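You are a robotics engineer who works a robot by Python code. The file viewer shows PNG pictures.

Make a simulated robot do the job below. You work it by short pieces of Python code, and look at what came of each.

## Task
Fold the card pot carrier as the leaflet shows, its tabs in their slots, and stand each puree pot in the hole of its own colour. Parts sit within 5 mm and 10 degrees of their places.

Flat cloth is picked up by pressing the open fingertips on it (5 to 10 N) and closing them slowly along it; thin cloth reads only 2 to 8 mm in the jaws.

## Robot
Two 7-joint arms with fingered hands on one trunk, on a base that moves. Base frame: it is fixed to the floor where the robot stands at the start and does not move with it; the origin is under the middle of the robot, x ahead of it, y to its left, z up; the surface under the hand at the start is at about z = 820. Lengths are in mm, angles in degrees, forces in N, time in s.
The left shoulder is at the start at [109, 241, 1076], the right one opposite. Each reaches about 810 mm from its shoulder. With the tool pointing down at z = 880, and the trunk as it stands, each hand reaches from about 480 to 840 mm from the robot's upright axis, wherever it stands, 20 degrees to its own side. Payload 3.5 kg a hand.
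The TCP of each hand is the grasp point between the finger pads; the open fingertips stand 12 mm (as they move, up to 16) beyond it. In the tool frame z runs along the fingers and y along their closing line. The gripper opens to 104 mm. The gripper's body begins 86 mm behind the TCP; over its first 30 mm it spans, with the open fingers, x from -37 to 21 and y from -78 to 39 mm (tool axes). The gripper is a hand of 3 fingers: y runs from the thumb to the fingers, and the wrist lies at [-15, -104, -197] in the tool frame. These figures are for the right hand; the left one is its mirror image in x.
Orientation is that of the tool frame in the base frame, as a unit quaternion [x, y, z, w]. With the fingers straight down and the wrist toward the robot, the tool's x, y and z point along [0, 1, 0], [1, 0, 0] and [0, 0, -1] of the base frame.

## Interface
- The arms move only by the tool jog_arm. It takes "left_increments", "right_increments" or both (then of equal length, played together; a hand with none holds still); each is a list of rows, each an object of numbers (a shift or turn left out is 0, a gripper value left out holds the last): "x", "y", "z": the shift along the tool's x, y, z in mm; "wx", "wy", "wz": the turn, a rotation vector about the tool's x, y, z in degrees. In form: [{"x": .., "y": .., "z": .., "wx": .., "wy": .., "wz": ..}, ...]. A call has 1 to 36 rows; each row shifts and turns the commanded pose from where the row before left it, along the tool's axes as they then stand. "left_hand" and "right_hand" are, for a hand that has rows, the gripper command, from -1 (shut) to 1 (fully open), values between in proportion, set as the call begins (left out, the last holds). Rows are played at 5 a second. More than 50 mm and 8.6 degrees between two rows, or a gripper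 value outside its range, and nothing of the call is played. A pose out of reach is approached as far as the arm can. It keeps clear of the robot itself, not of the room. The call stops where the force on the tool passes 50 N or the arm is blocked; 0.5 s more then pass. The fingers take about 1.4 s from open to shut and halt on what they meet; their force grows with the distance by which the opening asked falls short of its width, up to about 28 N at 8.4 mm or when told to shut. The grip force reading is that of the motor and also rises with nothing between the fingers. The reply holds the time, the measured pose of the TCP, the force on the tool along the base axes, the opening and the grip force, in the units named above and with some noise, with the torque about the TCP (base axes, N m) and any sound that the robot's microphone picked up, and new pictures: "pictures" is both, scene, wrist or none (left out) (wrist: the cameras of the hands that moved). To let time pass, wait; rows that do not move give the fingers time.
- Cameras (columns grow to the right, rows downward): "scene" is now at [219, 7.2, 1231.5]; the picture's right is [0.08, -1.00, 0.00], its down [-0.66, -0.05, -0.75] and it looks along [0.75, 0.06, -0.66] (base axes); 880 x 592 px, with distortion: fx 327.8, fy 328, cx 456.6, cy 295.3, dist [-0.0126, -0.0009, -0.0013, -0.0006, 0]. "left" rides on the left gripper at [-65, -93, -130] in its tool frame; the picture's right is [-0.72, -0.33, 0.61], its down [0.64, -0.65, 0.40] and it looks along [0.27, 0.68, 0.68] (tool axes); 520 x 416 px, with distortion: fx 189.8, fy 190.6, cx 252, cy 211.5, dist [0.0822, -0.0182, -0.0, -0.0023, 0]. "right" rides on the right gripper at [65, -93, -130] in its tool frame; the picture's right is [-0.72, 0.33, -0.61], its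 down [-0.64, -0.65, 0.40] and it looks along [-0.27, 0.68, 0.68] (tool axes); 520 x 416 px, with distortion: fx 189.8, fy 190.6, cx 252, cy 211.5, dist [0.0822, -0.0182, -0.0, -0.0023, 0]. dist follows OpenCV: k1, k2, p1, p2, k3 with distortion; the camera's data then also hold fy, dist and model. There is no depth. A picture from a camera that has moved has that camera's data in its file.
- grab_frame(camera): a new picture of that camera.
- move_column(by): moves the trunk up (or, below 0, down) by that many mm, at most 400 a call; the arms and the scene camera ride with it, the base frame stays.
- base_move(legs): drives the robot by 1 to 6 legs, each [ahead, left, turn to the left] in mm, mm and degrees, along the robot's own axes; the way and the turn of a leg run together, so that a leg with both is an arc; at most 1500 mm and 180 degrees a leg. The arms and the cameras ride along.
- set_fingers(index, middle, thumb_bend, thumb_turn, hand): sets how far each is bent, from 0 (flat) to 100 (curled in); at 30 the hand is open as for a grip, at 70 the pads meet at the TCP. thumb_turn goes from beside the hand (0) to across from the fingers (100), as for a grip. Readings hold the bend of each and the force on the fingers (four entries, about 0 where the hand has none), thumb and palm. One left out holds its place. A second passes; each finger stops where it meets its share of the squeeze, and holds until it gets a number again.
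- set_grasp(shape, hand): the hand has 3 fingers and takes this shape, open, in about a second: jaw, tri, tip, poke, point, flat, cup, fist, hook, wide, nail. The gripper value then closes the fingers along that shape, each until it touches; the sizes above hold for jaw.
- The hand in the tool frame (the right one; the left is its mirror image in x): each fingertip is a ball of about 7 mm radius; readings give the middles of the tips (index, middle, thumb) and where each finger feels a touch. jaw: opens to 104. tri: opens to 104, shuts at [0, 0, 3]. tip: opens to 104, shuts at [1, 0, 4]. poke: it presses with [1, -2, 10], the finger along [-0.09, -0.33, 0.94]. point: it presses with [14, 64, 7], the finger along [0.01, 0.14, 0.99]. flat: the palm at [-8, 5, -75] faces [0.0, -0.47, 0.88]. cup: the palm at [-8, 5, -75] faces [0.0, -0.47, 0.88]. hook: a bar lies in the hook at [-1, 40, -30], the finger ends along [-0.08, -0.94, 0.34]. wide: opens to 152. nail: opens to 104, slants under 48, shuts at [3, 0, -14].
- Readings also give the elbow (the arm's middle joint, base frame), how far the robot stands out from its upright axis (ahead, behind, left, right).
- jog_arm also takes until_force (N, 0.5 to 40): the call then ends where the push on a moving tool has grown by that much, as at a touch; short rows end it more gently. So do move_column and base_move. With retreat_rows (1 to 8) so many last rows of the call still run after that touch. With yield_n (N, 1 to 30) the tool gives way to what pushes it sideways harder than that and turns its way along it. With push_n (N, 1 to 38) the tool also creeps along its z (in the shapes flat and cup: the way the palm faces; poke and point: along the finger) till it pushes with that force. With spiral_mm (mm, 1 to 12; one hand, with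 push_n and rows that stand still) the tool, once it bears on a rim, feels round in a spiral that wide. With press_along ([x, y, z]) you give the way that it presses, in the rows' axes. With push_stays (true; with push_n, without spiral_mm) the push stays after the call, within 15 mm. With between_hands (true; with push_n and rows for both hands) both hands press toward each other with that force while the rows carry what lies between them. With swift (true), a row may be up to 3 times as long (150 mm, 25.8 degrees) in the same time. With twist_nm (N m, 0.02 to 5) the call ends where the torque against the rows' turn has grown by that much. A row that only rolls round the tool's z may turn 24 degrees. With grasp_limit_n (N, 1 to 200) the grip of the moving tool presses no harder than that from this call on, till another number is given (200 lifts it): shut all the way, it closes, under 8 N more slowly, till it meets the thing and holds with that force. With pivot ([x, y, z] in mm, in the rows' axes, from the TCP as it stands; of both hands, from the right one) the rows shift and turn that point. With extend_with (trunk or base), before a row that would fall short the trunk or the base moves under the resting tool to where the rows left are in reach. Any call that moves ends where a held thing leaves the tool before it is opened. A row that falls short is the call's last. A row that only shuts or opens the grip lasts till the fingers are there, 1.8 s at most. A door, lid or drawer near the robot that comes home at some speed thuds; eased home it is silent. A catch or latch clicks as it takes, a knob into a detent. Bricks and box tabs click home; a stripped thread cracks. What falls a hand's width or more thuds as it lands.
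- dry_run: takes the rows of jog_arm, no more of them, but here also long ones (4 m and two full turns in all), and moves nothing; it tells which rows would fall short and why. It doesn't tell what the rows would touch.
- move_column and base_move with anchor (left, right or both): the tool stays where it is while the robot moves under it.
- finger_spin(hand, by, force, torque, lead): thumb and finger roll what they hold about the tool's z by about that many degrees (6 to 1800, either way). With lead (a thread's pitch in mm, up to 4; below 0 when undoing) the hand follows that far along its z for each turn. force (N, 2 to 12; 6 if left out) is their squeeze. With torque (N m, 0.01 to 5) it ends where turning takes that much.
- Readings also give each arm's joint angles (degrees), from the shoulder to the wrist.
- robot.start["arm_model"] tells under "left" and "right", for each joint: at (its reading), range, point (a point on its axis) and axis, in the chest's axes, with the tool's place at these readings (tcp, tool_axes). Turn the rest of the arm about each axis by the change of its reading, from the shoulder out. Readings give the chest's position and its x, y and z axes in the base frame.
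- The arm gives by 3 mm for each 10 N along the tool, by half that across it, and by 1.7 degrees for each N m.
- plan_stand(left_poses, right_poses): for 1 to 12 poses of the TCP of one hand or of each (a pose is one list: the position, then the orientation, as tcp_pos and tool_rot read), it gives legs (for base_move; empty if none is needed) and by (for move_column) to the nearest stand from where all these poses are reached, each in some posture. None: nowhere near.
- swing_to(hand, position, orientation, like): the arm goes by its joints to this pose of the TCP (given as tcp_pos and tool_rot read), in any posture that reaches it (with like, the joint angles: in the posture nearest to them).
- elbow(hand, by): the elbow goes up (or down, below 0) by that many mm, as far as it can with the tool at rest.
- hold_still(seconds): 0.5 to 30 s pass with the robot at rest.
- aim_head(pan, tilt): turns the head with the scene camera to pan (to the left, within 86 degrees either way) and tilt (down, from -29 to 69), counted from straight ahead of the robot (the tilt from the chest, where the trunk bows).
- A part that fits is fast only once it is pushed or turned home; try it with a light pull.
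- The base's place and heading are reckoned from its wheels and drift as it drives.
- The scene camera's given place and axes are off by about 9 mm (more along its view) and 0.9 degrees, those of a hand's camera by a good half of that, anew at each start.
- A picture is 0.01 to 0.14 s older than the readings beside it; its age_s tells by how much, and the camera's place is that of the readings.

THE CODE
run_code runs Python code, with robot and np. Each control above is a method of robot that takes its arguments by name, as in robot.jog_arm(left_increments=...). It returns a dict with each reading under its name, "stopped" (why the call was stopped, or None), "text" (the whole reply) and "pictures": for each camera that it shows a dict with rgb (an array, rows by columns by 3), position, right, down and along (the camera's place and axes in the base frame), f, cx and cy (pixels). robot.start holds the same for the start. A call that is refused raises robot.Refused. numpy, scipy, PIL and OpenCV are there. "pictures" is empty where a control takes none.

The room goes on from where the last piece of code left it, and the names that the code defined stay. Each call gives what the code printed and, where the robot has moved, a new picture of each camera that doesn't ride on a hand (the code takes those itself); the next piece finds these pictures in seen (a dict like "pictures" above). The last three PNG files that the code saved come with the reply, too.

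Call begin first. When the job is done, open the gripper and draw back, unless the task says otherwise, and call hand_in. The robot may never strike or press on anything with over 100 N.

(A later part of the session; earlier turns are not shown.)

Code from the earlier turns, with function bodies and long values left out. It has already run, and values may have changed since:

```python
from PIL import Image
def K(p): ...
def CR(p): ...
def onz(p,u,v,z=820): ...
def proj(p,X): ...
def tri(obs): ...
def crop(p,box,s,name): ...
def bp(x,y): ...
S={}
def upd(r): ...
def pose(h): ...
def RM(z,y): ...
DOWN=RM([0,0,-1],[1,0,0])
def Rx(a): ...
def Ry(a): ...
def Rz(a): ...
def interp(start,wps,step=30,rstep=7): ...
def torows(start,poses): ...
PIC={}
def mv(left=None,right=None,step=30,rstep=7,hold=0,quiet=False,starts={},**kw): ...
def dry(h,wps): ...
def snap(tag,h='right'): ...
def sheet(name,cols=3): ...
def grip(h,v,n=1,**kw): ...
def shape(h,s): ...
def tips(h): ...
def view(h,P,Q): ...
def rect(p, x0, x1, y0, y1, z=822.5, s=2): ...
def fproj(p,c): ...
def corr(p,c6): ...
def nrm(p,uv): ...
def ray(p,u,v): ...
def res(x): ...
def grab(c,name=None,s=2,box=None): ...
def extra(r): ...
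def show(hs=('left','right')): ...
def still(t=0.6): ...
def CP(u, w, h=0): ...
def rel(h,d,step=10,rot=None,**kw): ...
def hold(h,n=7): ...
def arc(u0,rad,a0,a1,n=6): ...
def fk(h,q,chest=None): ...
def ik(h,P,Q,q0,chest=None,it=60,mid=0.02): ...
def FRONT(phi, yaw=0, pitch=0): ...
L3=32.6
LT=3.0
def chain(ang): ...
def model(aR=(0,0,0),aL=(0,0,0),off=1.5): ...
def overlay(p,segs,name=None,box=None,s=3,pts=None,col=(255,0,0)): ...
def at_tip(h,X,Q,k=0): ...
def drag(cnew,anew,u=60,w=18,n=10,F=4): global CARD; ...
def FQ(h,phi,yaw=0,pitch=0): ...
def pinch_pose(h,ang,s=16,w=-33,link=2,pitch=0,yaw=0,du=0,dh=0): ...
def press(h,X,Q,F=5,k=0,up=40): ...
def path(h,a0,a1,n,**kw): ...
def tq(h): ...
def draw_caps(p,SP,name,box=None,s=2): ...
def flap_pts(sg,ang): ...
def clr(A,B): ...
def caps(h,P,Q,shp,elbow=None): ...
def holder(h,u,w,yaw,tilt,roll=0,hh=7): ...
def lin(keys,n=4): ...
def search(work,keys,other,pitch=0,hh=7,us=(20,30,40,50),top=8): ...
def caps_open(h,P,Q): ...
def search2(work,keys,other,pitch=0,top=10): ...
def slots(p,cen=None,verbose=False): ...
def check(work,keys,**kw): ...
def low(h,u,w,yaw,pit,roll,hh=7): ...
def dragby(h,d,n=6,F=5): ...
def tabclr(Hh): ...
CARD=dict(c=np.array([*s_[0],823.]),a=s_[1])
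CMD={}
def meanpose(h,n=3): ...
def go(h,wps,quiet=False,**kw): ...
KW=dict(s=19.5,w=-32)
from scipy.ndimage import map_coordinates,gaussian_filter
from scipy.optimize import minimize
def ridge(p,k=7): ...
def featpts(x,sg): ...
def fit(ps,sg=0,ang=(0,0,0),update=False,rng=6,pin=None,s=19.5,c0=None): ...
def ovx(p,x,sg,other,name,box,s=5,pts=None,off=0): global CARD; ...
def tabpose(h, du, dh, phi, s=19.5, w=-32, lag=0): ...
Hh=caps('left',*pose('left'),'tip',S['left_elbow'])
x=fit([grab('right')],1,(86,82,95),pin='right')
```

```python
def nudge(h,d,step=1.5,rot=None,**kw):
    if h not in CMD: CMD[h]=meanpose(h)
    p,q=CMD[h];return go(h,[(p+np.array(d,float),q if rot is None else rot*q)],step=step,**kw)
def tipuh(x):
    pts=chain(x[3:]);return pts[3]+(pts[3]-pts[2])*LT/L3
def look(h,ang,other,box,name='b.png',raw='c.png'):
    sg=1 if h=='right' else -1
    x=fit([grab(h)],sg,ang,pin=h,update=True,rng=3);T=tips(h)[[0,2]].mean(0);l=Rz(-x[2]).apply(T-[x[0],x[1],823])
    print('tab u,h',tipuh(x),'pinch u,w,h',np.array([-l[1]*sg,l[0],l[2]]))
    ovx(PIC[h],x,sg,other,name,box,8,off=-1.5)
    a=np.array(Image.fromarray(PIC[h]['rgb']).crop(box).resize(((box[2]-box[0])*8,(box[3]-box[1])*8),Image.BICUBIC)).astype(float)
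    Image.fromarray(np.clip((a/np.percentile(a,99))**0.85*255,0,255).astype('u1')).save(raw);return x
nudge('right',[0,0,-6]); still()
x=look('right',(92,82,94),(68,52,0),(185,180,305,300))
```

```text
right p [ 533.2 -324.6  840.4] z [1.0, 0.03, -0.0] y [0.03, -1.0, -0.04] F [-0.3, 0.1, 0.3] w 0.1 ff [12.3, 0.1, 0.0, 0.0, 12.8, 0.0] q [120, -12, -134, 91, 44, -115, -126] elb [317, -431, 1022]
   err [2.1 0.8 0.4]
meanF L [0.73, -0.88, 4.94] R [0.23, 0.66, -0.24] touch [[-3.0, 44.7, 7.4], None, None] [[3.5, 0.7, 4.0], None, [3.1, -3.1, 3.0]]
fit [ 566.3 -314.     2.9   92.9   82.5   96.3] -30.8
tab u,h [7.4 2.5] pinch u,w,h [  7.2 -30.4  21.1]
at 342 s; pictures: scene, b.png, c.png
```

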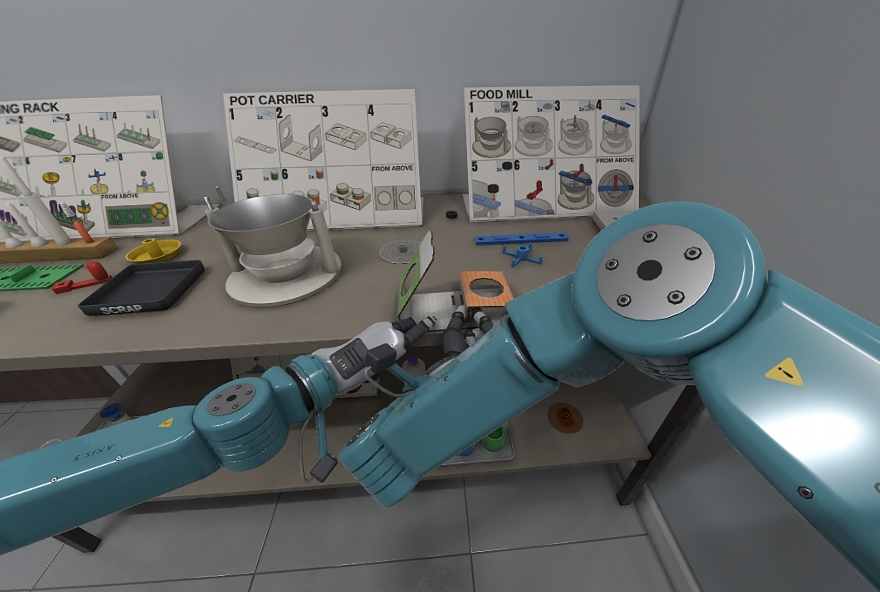

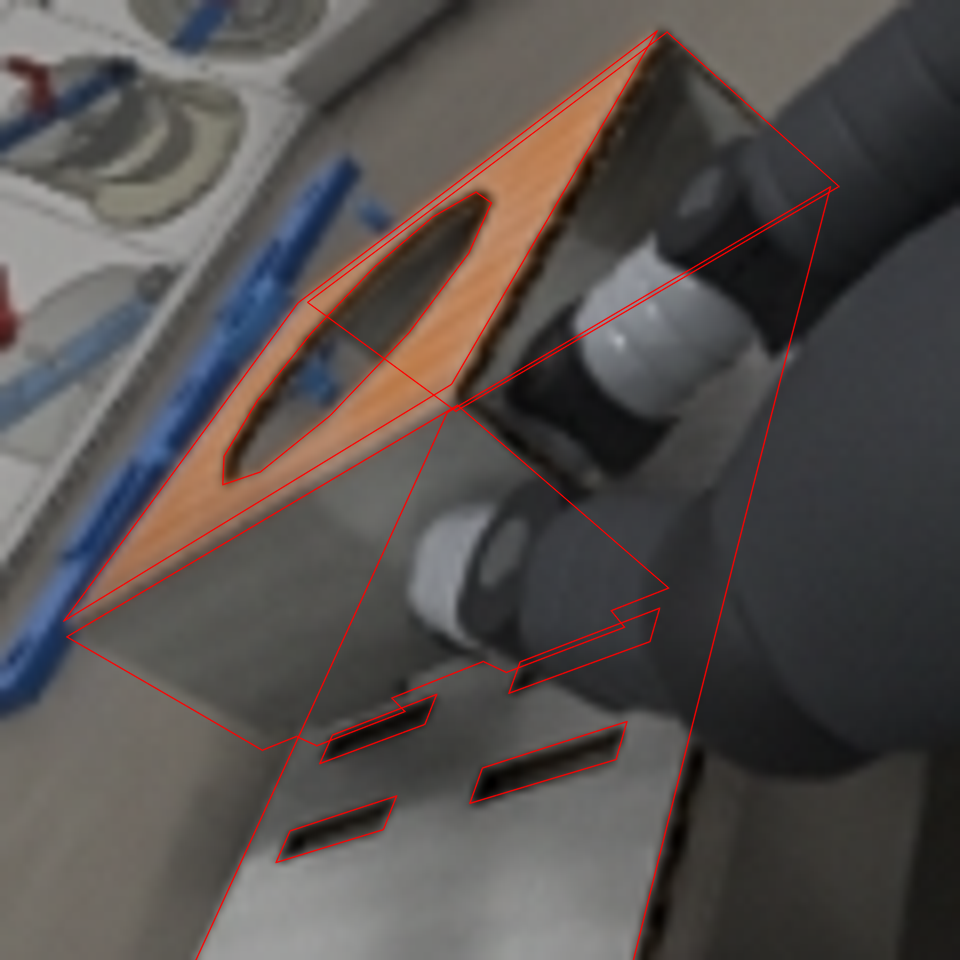

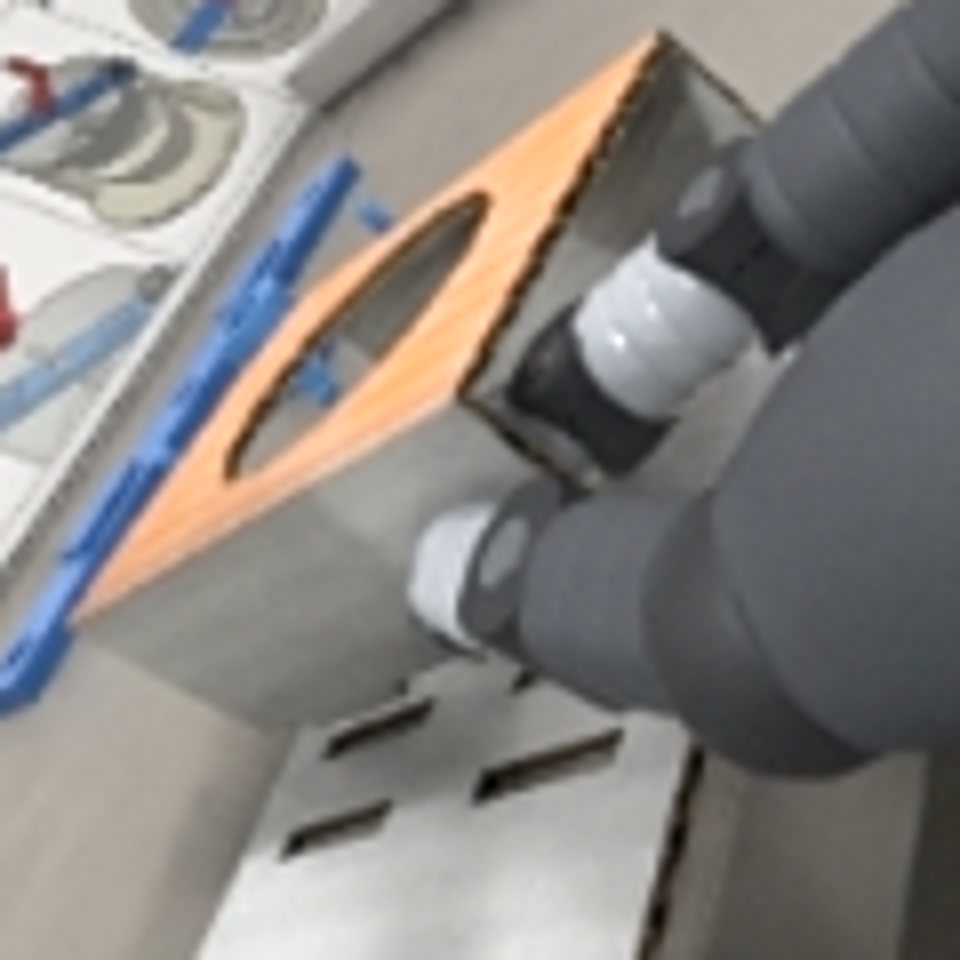

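```python
for i in range(4):
    r=nudge('right',[0,0,-1.5],hold=3,quiet=True)
    print(pose('right')[0],r.get('right_mean force'),S['right_finger forces'])
    if r['right_mean force'][2]>1.5: break
x=look('right',(92,85,94),(68,52,0),(185,180,305,300))
```

```text
[ 533.4 -325.6  838.6] [-0.85, 0.52, -0.13] [13.0, 0.0, 0.0, 0.0, 13.4, 0.0]
[ 533.6 -324.4  837.2] [-0.46, 0.74, 0.61] [12.1, 0.0, 0.0, 0.0, 13.3, 0.0]
>> heard: click, click
[ 533.2 -324.7  836. ] [0.38, 2.69, 1.08] [10.2, 0.1, 0.0, 0.0, 12.8, 0.0]
[ 533.4 -324.3  835.6] [-1.58, 1.82, 2.54] [11.3, 0.0, 0.0, 0.0, 12.9, 0.0]
fit [ 566.8 -315.8    3.    92.6   87.5   88.3] -27.6
tab u,h [ 5.4 -3.2] pinch u,w,h [  5.  -30.3  14.9]
at 348 s; pictures: scene, b.png, c.png
```

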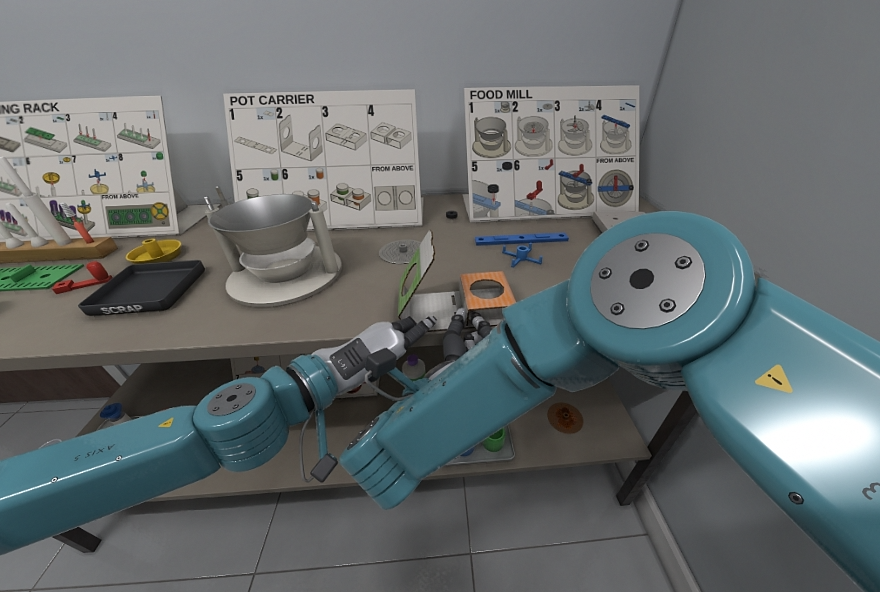

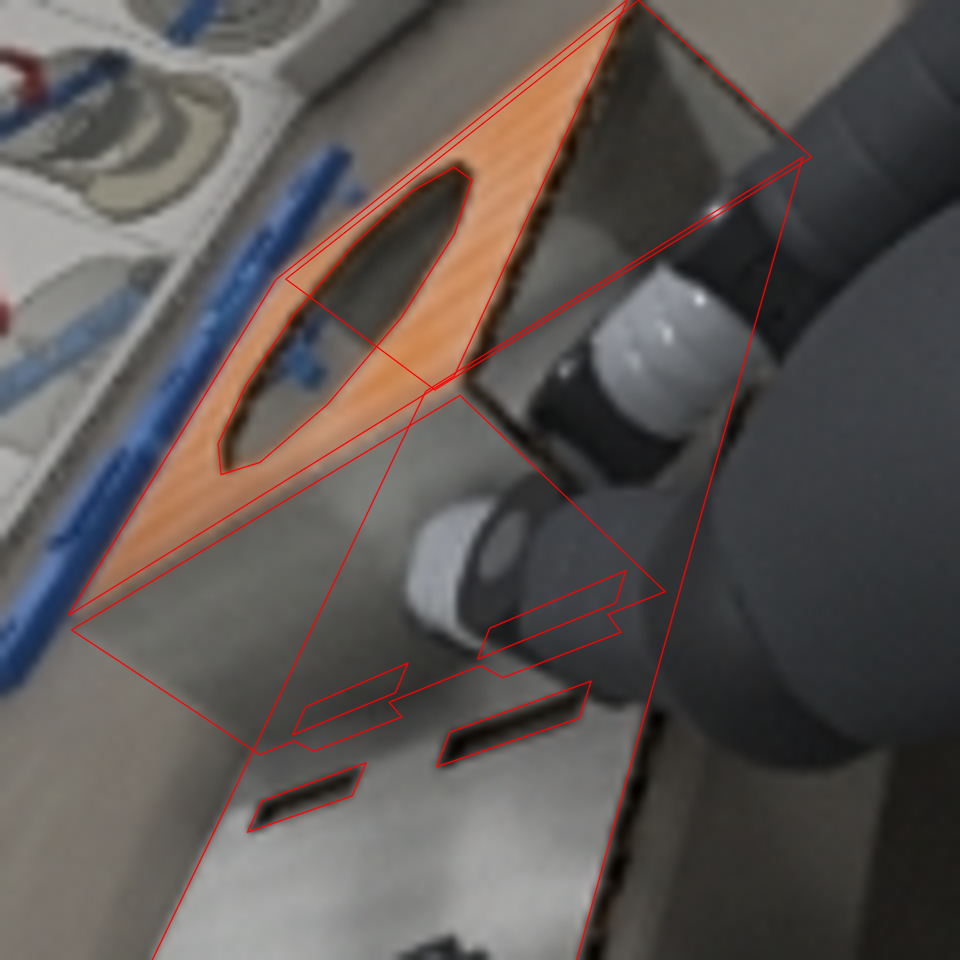

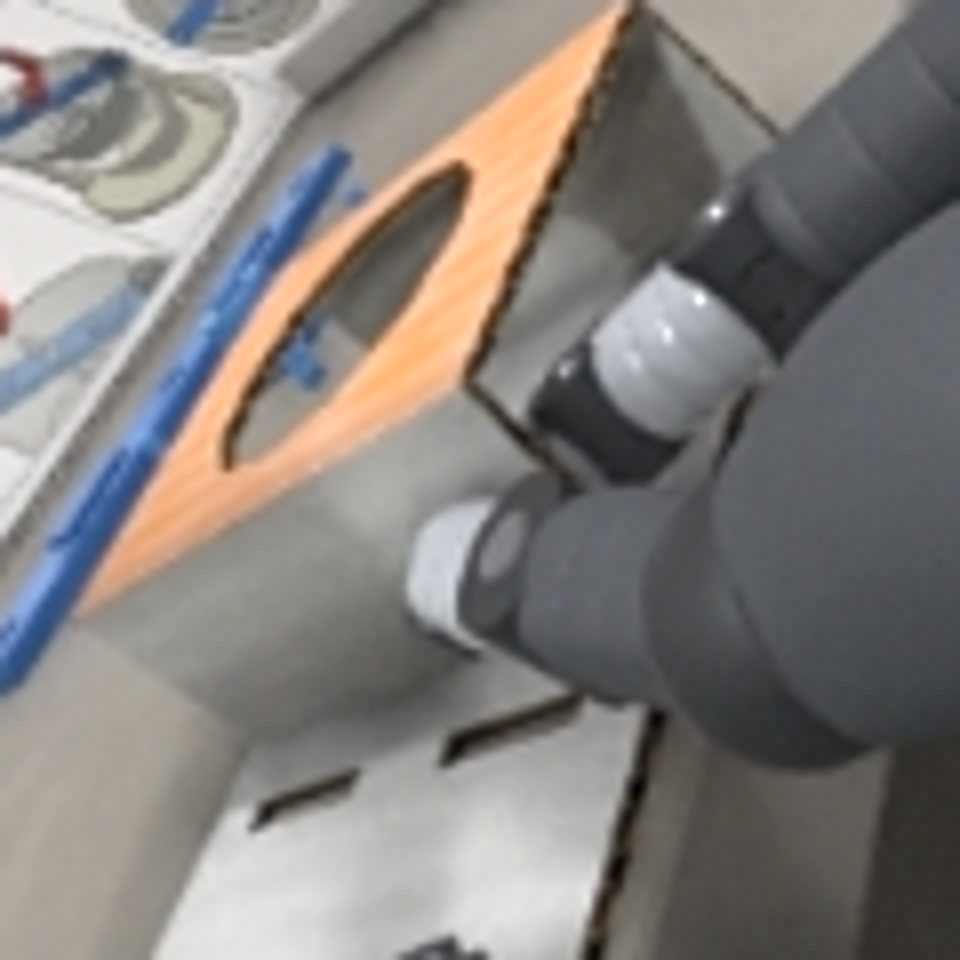

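```python
r=nudge('right',[0,0,-1],hold=3,quiet=True);print(r.get('right_mean force'))
r=nudge('right',[0,0,1.5],hold=1,quiet=True)
grip('right',-0.62,n=6);show('right');print(tips('right'))
nudge('right',Rz(CARD['a']).apply([-12,0,1]),step=3,quiet=True);nudge('right',Rz(CARD['a']).apply([-25,0,5]),step=8)
x=fit([grab('right')],1,(90,90,90),rng=3)
ovx(PIC['right'],x,1,(68,52,0),'b.png',(150,150,310,310),6,off=-1.5)
```

```text
[0.23, 1.66, 4.21]
right p [ 533.2 -323.9  833.9] z [1.0, 0.03, -0.01] y [0.03, -1.0, -0.03] F [0.2, 0.7, 0.6] w 22.0 ff [0.0, 0.0, 0.0, 0.1, 0.0, 0.1] q [119, -12, -134, 90, 43, -115, -126] elb [316, -427, 1017]
[[ 537.8 -341.1  834. ]
 [ 486.6 -320.7  825.5]
 [ 535.6 -305.7  835.1]]
right p [ 495.9 -325.6  842.3] z [1.0, 0.03, -0.0] y [0.03, -1.0, -0.03] F [-0.6, -0.3, 0.3] w 22.0 ff [0.0, 0.0, 0.1, 0.0, 0.0, 0.1] q [127, -17, -138, 98, 56, -115, -116] elb [305, -401, 1046]
   err [1.7 1.8 1.8]
fit [ 565.3 -314.9    3.    93.9   86.7   93.3] -30.1
at 355 s; pictures: scene, b.png
```

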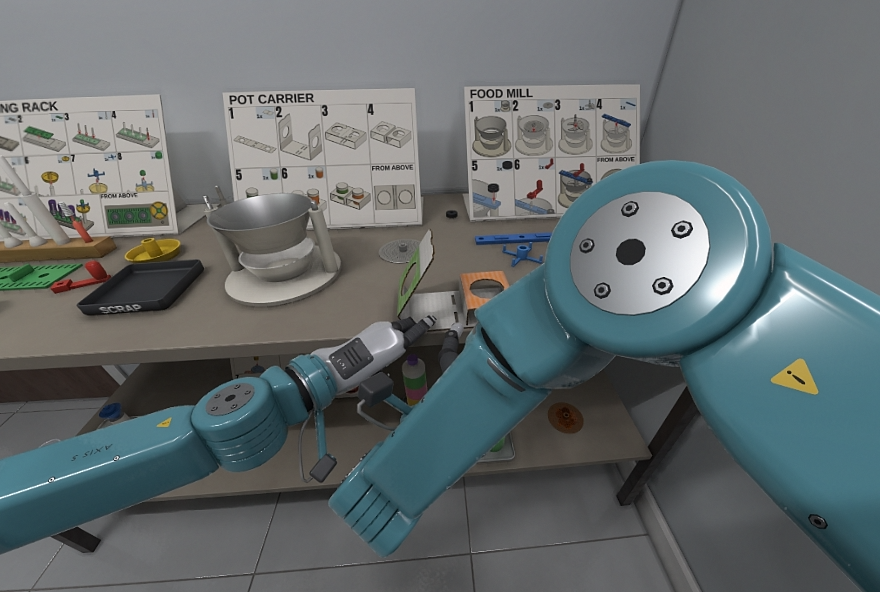

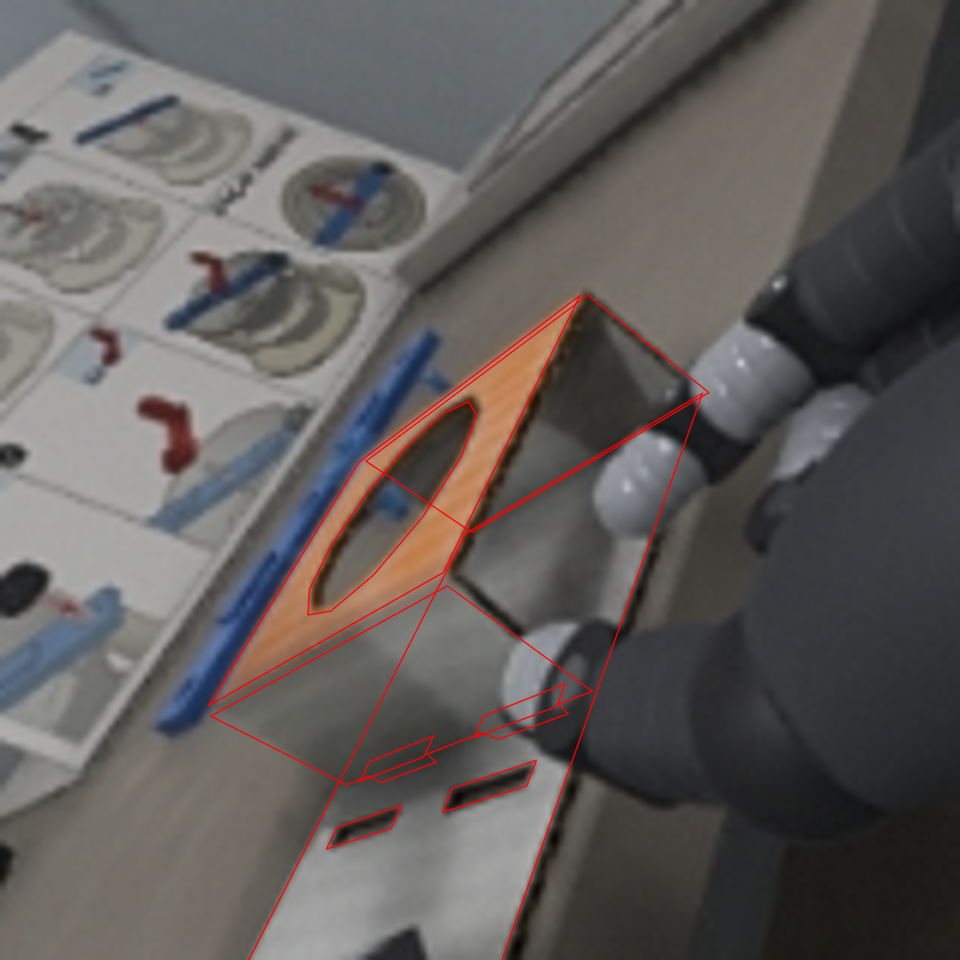

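```python
CARD['c'][:2]=[565.8,-315];CARD['a']=2.9
wp=[([492,-345,890],FQ('right',235)),([492,-380,935],FQ('right',180)),([500,-400,960],FQ('right',130,0,0))]
r=dry('right',wp)
if 'every row' in r['text']: go('right',wp)
c0=np.array(S['chest position']);Cx0=np.array(S['chest axes']).T;print(c0)
keysL=[(68,52,0),(115,32,0),(72,100,0),(78,60,112),(86,76,100),(90,90,90)]
for sh in [(0,0,0),(0,-40,0),(0,-70,0),(-50,-40,0),(-70,0,0),(0,-40,-50)]:
    q=np.array([120,24,-99,121,25,-66,-31.]);out=[]
    for a in lin(keysL,2):
        q,e,pts=ik('left',*pinch_pose('left',a,**KW),q,(c0+sh,Cx0));out.append(round(e))
    print(sh,out,np.round(q))
```

```text
every row is in reach
right fingertips at the last pose, as now bent (base frame): [[504.0, -388.0, 948.0], [453.0, -401.0, 968.0], [504.0, -415.0, 970.0]]
right p [ 502.4 -401.   960.1] z [1.0, 0.04, -0.0] y [-0.03, 0.77, -0.64] F [-0.5, -1.1, -0.3] w 22.0 ff [0.1, 0.1, 0.0, 0.1, 0.1, 0.1] q [111, 55, -80, 132, 43, -54, -63] elb [224, -743, 998]
   err [ 2.4 -1.   0.1]
[   7.2 -271.5  999.2]
(0, 0, 0) [0, 0, 0, 0, 0, 0, 0, 0, 15, 22, 25] [ 105.  -23. -124.   61.   31. -115. -145.]
(0, -40, 0) [0, 0, 0, 0, 0, 0, 0, 0, 0, 0, 12] [ 114.  -22. -132.   73.   45. -115. -134.]
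(0, -70, 0) [0, 0, 0, 0, 0, 0, 0, 0, 0, 0, 9] [ 117.  -19. -134.   80.   48. -115. -129.]
(-50, -40, 0) [0, 0, 0, 0, 0, 0, 0, 0, 0, 0, 0] [ 109.  -22. -131.   59.   37. -109. -143.]
(-70, 0, 0) [0, 0, 0, 0, 0, 0, 0, 0, 23, 39, 54] [  91.  -23. -102.   34.   -4. -103. -164.]
(0, -40, -50) [0, 0, 0, 0, 0, 0, 0, 0, 0, 0, 0] [ 126.  -23. -132.   78.   55. -115. -133.]
at 360 s; pictures: scene
```

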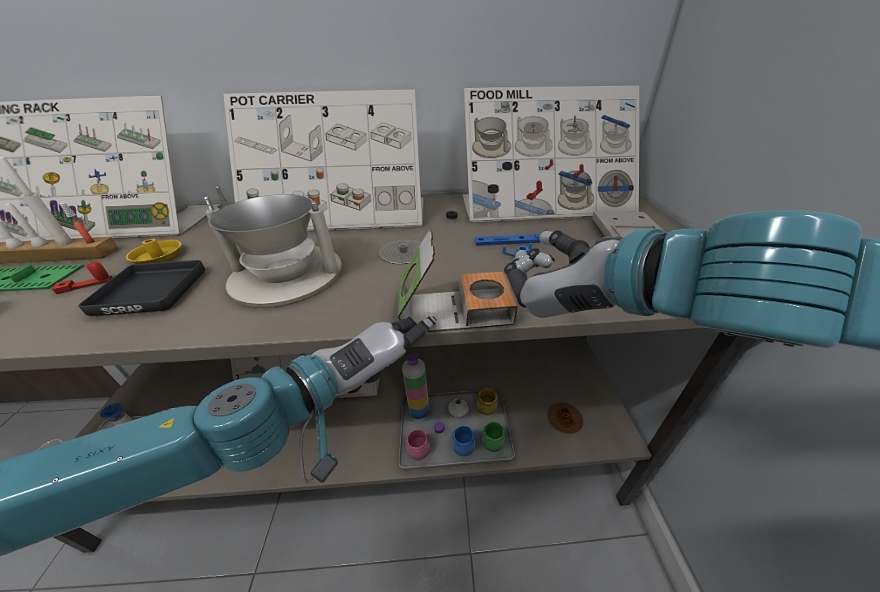

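```python
p,q=pose('left')
r=dry('left',[(p+[-1,80,0],q)])
if 'every row' in r['text']:
    dragby('left',[-1,80,0],n=16,F=4.5)
    CARD['c'][1]+=78
    x=fit([grab('scene')],1,(90,90,90),rng=6,update=True)
    ovx(PIC['scene'],x,1,(68,52,0),'a.png',(300,210,520,360),6)
```

```text
every row is in reach
left fingertips at the last pose, as now bent (base frame): [[532.0, -191.0, 825.0], [489.0, -131.0, 826.0], [514.0, -116.0, 764.0]]
left p [ 519.1 -153.   800.5] z [0.76, -0.3, -0.57] y [0.17, -0.76, 0.63] F [-0.9, -0.5, 4.4] w 84.6 ff [3.8, 0.0, 0.0, 0.0, 0.0, 0.1] q [72, 57, -70, 114, -19, -11, 54] elb [180, 207, 880]
fit [ 564.2 -237.8    0.6   92.1   89.5   86. ] -31.9
at 363 s; pictures: scene, a.png
```

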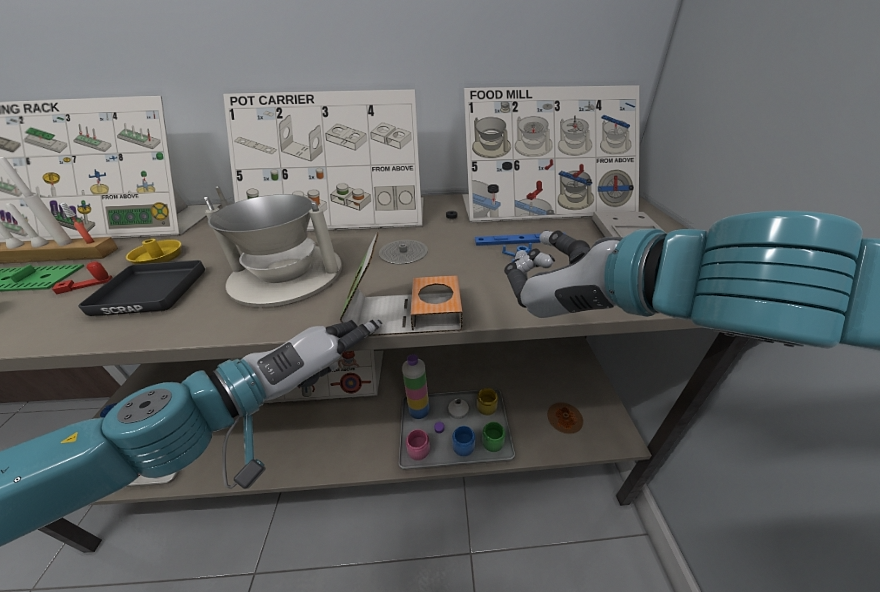

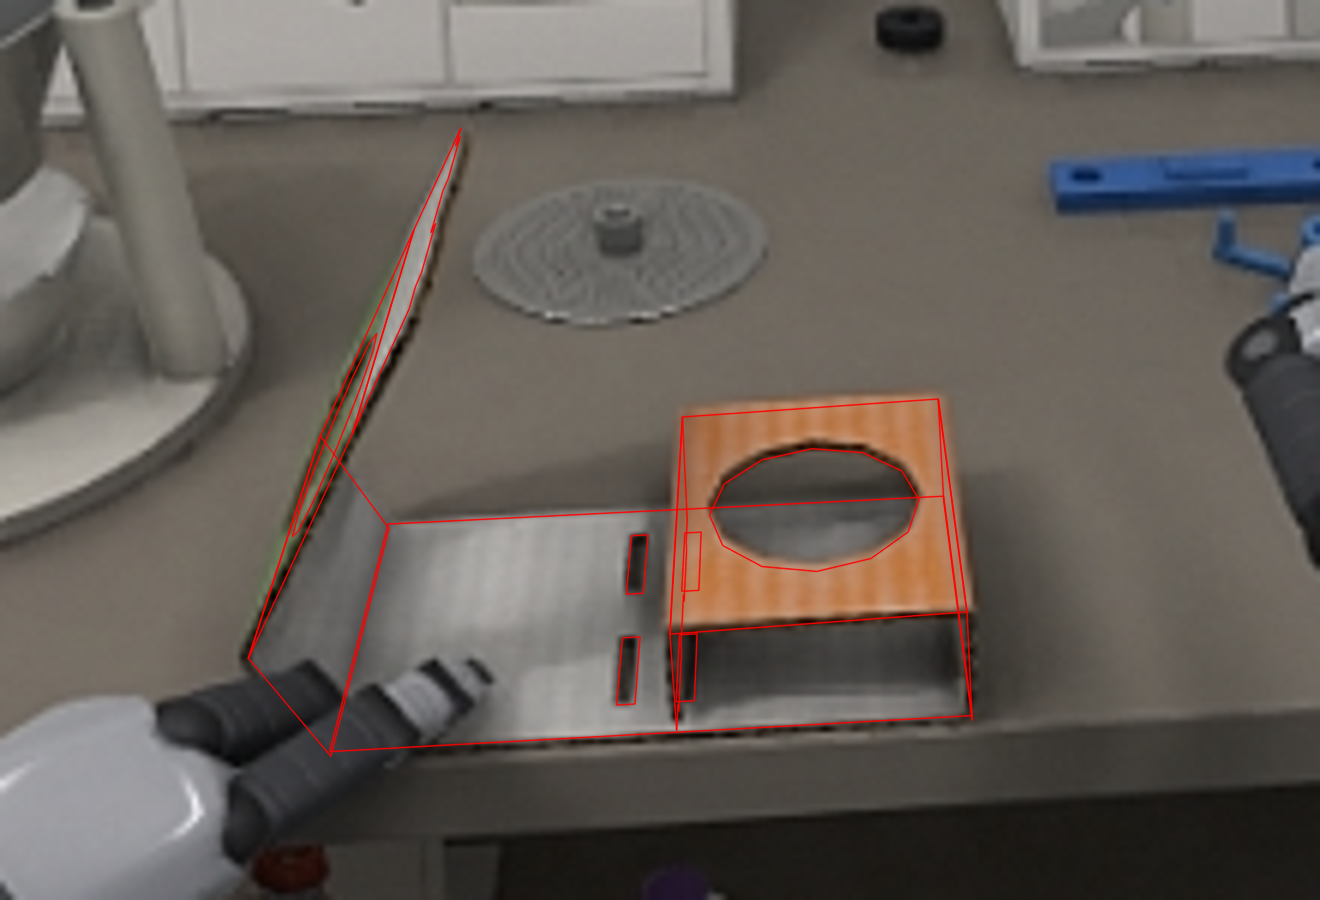

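```python
CMD.clear()
rel('left',[0,0,10],quiet=True); rel('left',[-40,12,12],step=10)
KL=dict(s=19,w=-35,pitch=12)
keysL=[(68,52,0),(112,28,0),(80,55,0),(80,55,112),(80,78,104),(80,100,80)]
W=np.vstack([caps('left',*pinch_pose('left',a,**KL),'tip') for a in lin(keysL,3)]);F=np.vstack([flap_pts(-1,a) for a in lin(keysL,3)])
RB=flap_pts(1,(91,89,91))
print([(np.round(a).astype(int).tolist(),clr(Wk,RB),round(tabclr(Wk).min())) for a in lin(keysL,3) for Wk in [caps('left',*pinch_pose('left',a,**KL),'tip')]])
for u in (38,48):
  for yaw in (45,60,75):
    for tilt in (20,28):
        P_,Q_=holder('right',u,36,yaw,tilt,0,41);Hh=caps('right',P_,Q_,'poke');q,e,pts=ik('right',P_,Q_,[80,35,-45,100,50,-55,10])
        print(u,yaw,tilt,clr(Hh[::2],W[::2]),clr(Hh[-1:],W),clr(Hh,F),round(e),np.round(q),np.round(pts[3]))
```

```text
left p [ 479.9 -140.   818.8] z [0.76, -0.29, -0.58] y [0.18, -0.76, 0.63] F [0.2, 0.8, -0.3] w 85.0 ff [0.1, 0.1, 0.0, 0.0, 0.0, 0.1] q [72, 64, -71, 125, -16, -15, 54] elb [155, 230, 903]
[([68, 52, 0], 51, 76), ([83, 44, 0], 40, 70), ([97, 36, 0], 30, 61), ([112, 28, 0], 20, 49), ([101, 37, 0], 23, 53), ([91, 46, 0], 26, 56), ([80, 55, 0], 28, 58), ([80, 55, 37], 13, 40), ([80, 55, 75], 26, 26), ([80, 55, 112], 33, 32), ([80, 63, 109], 24, 27), ([80, 70, 107], 15, 23), ([80, 78, 104], 8, 18), ([80, 85, 96], 3, 11), ([80, 93, 88], 1, 5), ([80, 100, 80], 1, 5)]
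38 45 20 47 46 6 0 [ 90.  18. -51.  80.  58. -59.   4.] [ 308. -582.  906.]
38 45 28 44 41 11 0 [ 84.  21. -49.  86.  55. -51.   5.] [ 296. -597.  882.]
38 60 20 56 83 6 0 [ 94.  17. -52.  68.  80. -59. -22.] [ 314. -577.  923.]
38 60 28 56 78 12 0 [ 89.  20. -50.  73.  83. -51. -25.] [ 304. -594.  901.]
38 75 20 56 113 3 0 [ 98.  11. -50.  48.  96. -68. -49.] [ 324. -546.  946.]
38 75 28 57 112 8 0 [ 93.  13. -47.  53. 100. -64. -52.] [ 317. -561.  923.]
48 45 20 53 53 15 0 [ 90.  19. -51.  81.  59. -59.   4.] [ 306. -590.  905.]
48 45 28 51 49 21 0 [ 84.  22. -49.  86.  57. -51.   4.] [ 293. -605.  882.]
48 60 20 61 90 16 0 [ 93.  18. -52.  69.  81. -59. -23.] [ 313. -584.  923.]
48 60 28 61 87 21 0 [ 88.  21. -49.  74.  84. -52. -26.] [ 301. -600.  900.]
48 75 20 60 121 12 0 [ 98.  12. -50.  49.  97. -69. -49.] [ 323. -552.  945.]
48 75 28 62 121 17 0 [ 93.  14. -46.  53. 101. -64. -53.] [ 316. -567.  922.]
at 367 s; pictures: scene
```

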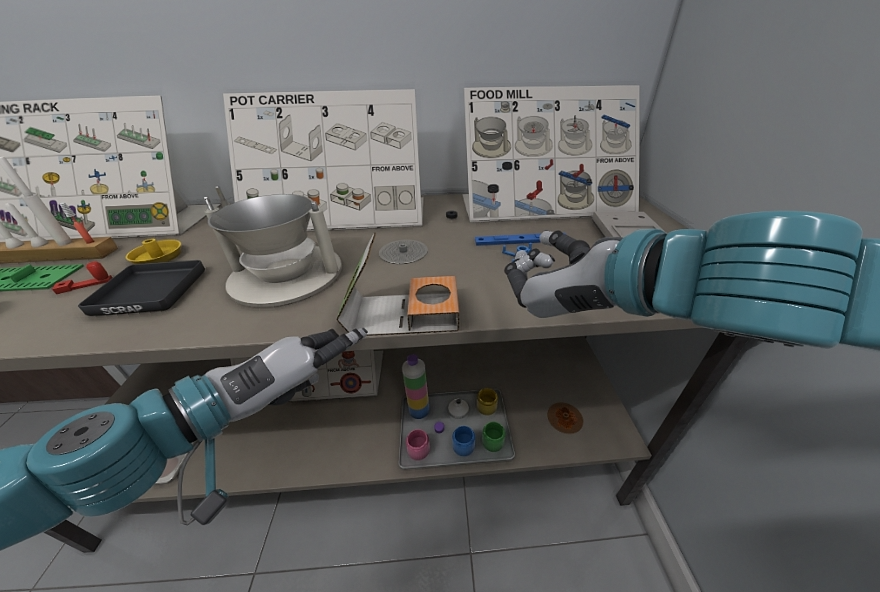

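```python
shape('right','poke'); grip('right',1,n=3)
Ph,Qh=holder('right',44,36,55,28,0,41)
wp=[([540,-370,960],Rz(45)*Ry(-55)*DOWN),(Ph+[0,-15,60],Qh)]
r=dry('right',wp+[(Ph,Qh)])
if 'every row' in r['text']: mv(right=wp)
grip('left',-0.1,n=5)
P,Q=pinch_pose('left',(68,52,0),**KL)
wp=[([475,-160,880],FQ('left',80,0,15)),(P+[-45,0,0],Q)]
print([clr(caps('left',P_,Q_,'tip'),flap_pts(-1,(68,52,0))) for P_,Q_ in interp(pose('left'),wp,30,10)])
r=dry('left',wp+[pinch_pose('left',a,**KL) for a in lin(keysL,2)])
if 'every row' in r['text']: mv(left=wp)
x=fit([grab('scene'),grab('right')],1,(91,89,90),rng=4,update=True);print(slots(PIC['scene']),slots(PIC['right']))
x2=fit([grab('left')],-1,(68,52,0),rng=3)
ovx(PIC['right'],x,1,(68,52,0),'a.png',None,2.5);ovx(PIC['left'],x2,-1,x[3:],'b.png',None,2.5)
```

```text
every row is in reach
right fingertips at the last pose, as now bent (base frame): [[599.0, -282.0, 862.0], [593.0, -310.0, 905.0], [583.0, -298.0, 900.0]]
right p [ 599.1 -298.5  925.3] z [0.27, 0.38, -0.88] y [0.51, 0.72, 0.47] F [0.3, 0.1, -0.5] w 0.0 ff [0.0, 0.0, 0.0, 0.0, 0.0, 0.0] q [101, 28, -62, 78, 88, -46, -12] elb [305, -630, 960]
[25, 25, 26, 27, 27, 28, 27, 26, 26, 25, 24]
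every row is in reach
left fingertips at the last pose, as now bent (base frame): [[534.0, -199.0, 831.0], [477.0, -223.0, 826.0], [520.0, -257.0, 842.0]]
left p [ 477.3 -192.4  928.1] z [0.98, 0.18, 0.1] y [0.21, -0.85, -0.49] F [0.1, 0.0, 0.0] w 46.4 ff [0.0, 0.1, 0.0, 0.0, 0.0, 0.0] q [108, 38, -92, 138, 8, -78, -29] elb [281, 132, 978]
fit [ 564.1 -233.1   -0.    90.9   89.9   87.1] -44.7
(array([ 566.1, -234.6]), -0.01, 1) None
fit [ 557.8 -229.7    0.4   67.    55.     0.9] -25.1
at 380 s; pictures: scene, a.png, b.png
```

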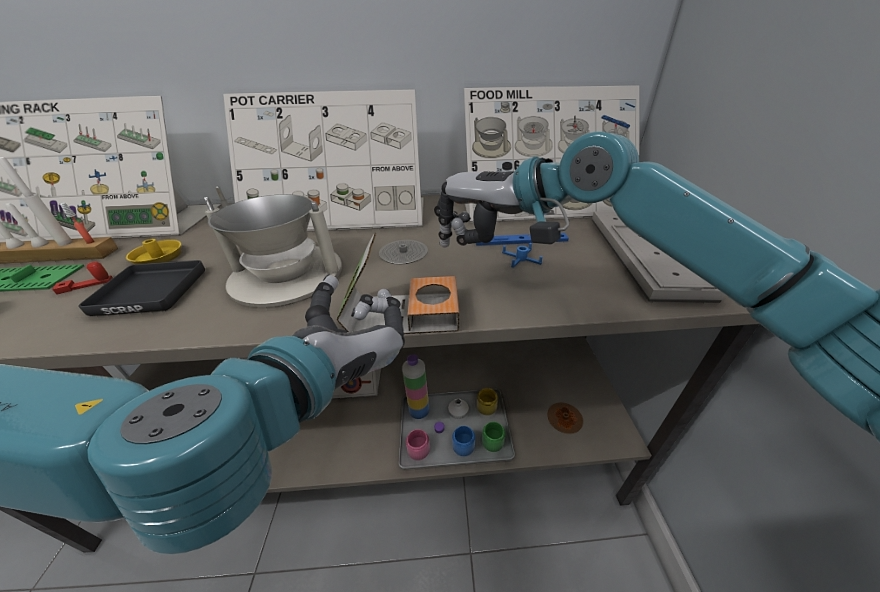

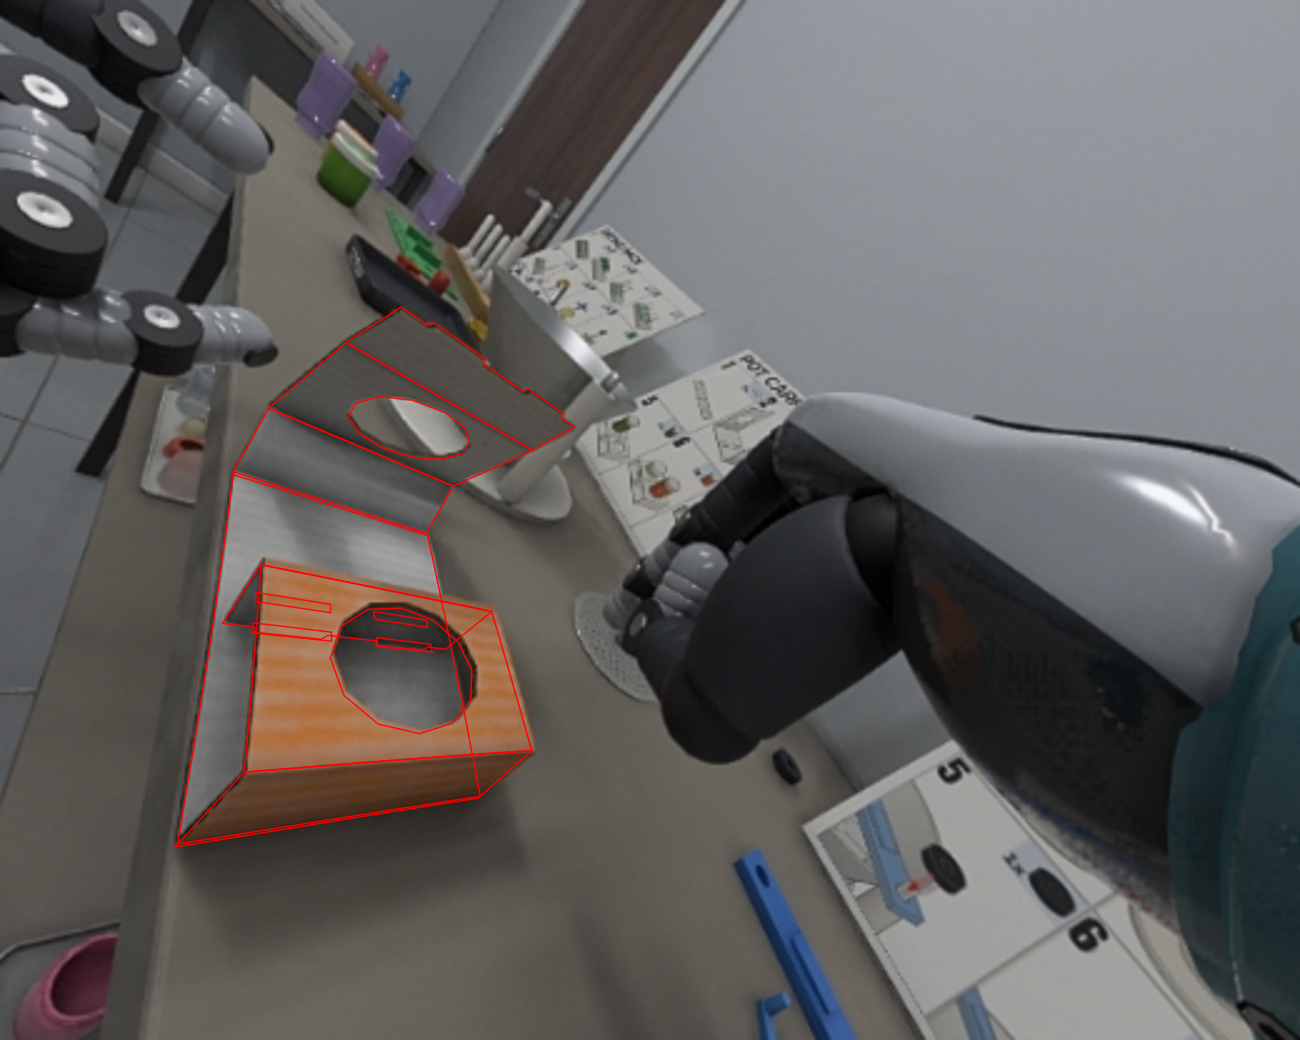

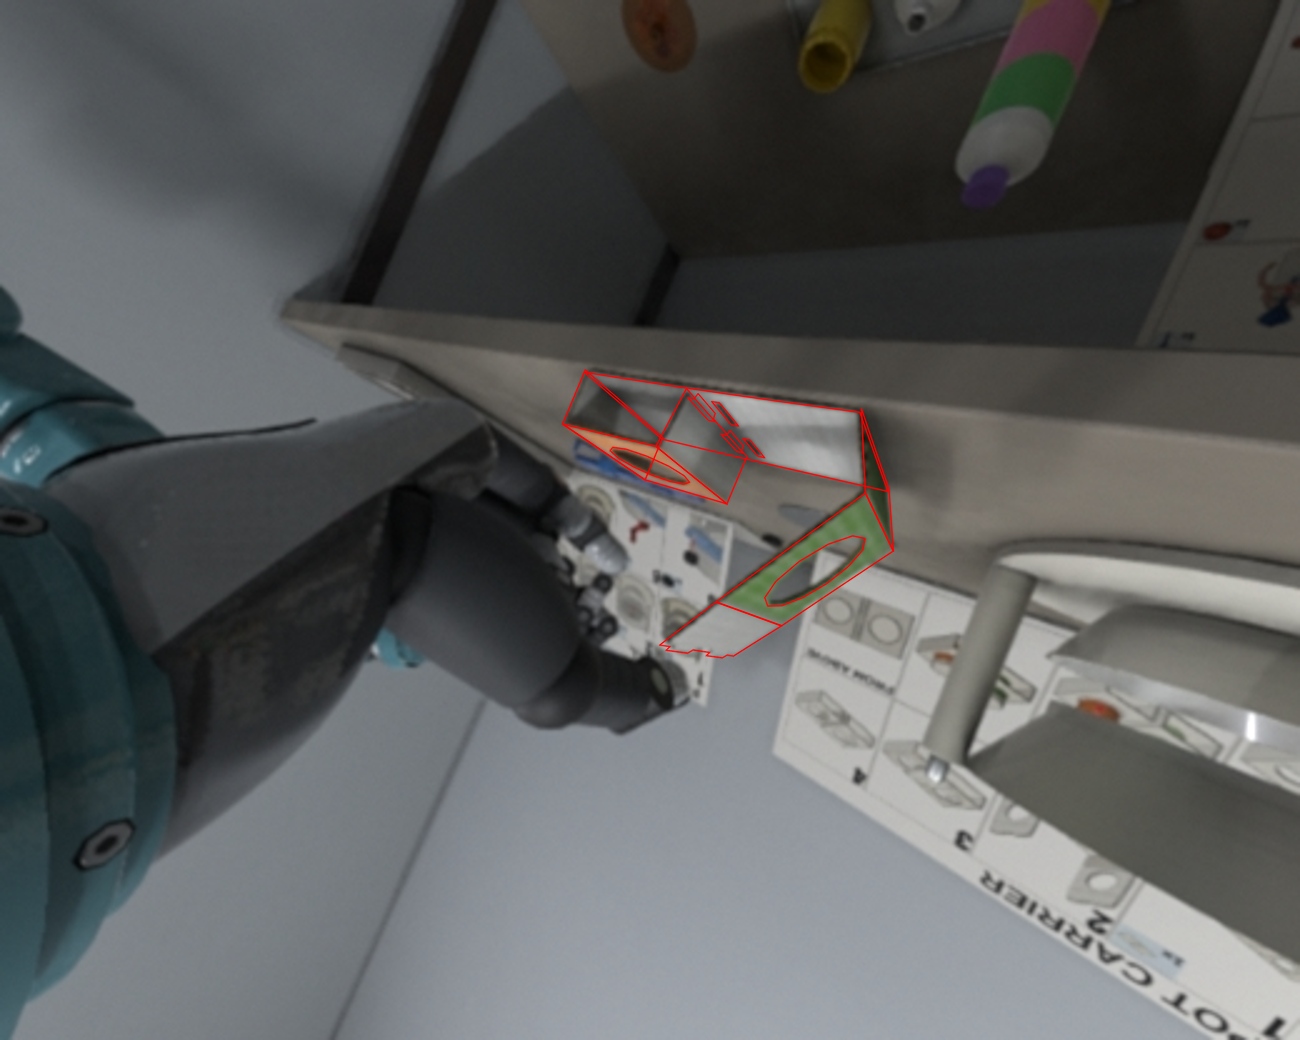

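```python
press('right',CP(44,36,34),Qh,5,up=30); still()
x=fit([grab('scene'),grab('right')],1,(91,89,90),rng=3,update=True)
P,Q=pinch_pose('left',(68,53,0),**KL)
CMD.clear()
go('left',[(P+[-15,0,0],Q)],step=10,hold=1,quiet=True);go('left',[(P,Q)],step=5,hold=1)
grip('left',-1,n=9,grasp_limit_n=12); show('left'); print(P,tips('left')); still()
x2=fit([grab('left'),grab('right')],-1,(68,53,0),rng=3)
ovx(PIC['right'],x2,-1,x[3:],'a.png',(0,60,300,360),4,pts=tips('left'));ovx(PIC['left'],x2,-1,x[3:],'b.png',(180,100,420,320),5)
```

```text
>> stopped in row 10 (right hand): the force on the tool changed by as much as was asked; the commanded pose now lies on the row's line, as far along as the tool got
right p [ 601.6 -280.2  864.1] z [0.27, 0.39, -0.88] y [0.51, 0.72, 0.47] F [0.5, -0.2, 4.6] w 0.0 ff [4.5, 0.0, 0.0, 0.0, 0.0, 0.0] q [95, 26, -65, 78, 84, -40, -12] elb [304, -623, 932]
meanF L [-0.17, -0.26, 0.38] R [-0.39, -0.11, 4.87] touch None [[2.2, -0.3, 8.6], None, None]
fit [ 564.5 -233.3    0.1   90.5   89.5   87.2] -48.3
left p [ 526.4 -188.5  929.9] z [0.98, 0.18, 0.11] y [0.21, -0.84, -0.5] F [0.8, -0.3, 0.1] w 46.4 ff [0.0, 0.0, 0.0, 0.0, 0.0, 0.0] q [108, 38, -91, 127, 10, -68, -32] elb [282, 130, 981]
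   err [0.6 0.9 1.3]
left p [ 526.7 -188.5  930.4] z [0.98, 0.19, 0.1] y [0.21, -0.84, -0.5] F [0.7, -0.8, 1.2] w 0.6 ff [10.8, 0.1, 0.0, 0.1, 10.8, 0.1] q [108, 38, -91, 127, 11, -68, -33] elb [280, 130, 982]
[ 525.8 -189.4  928.6] [[ 531.2 -187.3  925.7]
 [ 470.  -201.7  933. ]
 [ 527.5 -178.2  934.4]]
meanF L [0.15, -0.64, 1.29] R [0.78, 0.62, 5.13] touch [[-5.9, -2.8, 4.8], None, [-1.7, -6.1, 1.9]] [[1.6, -2.6, 7.1], None, None]
fit [ 564.4 -231.8    0.1   65.9   52.8   -2.3] -37.1
at 394 s; pictures: scene, a.png, b.png
```

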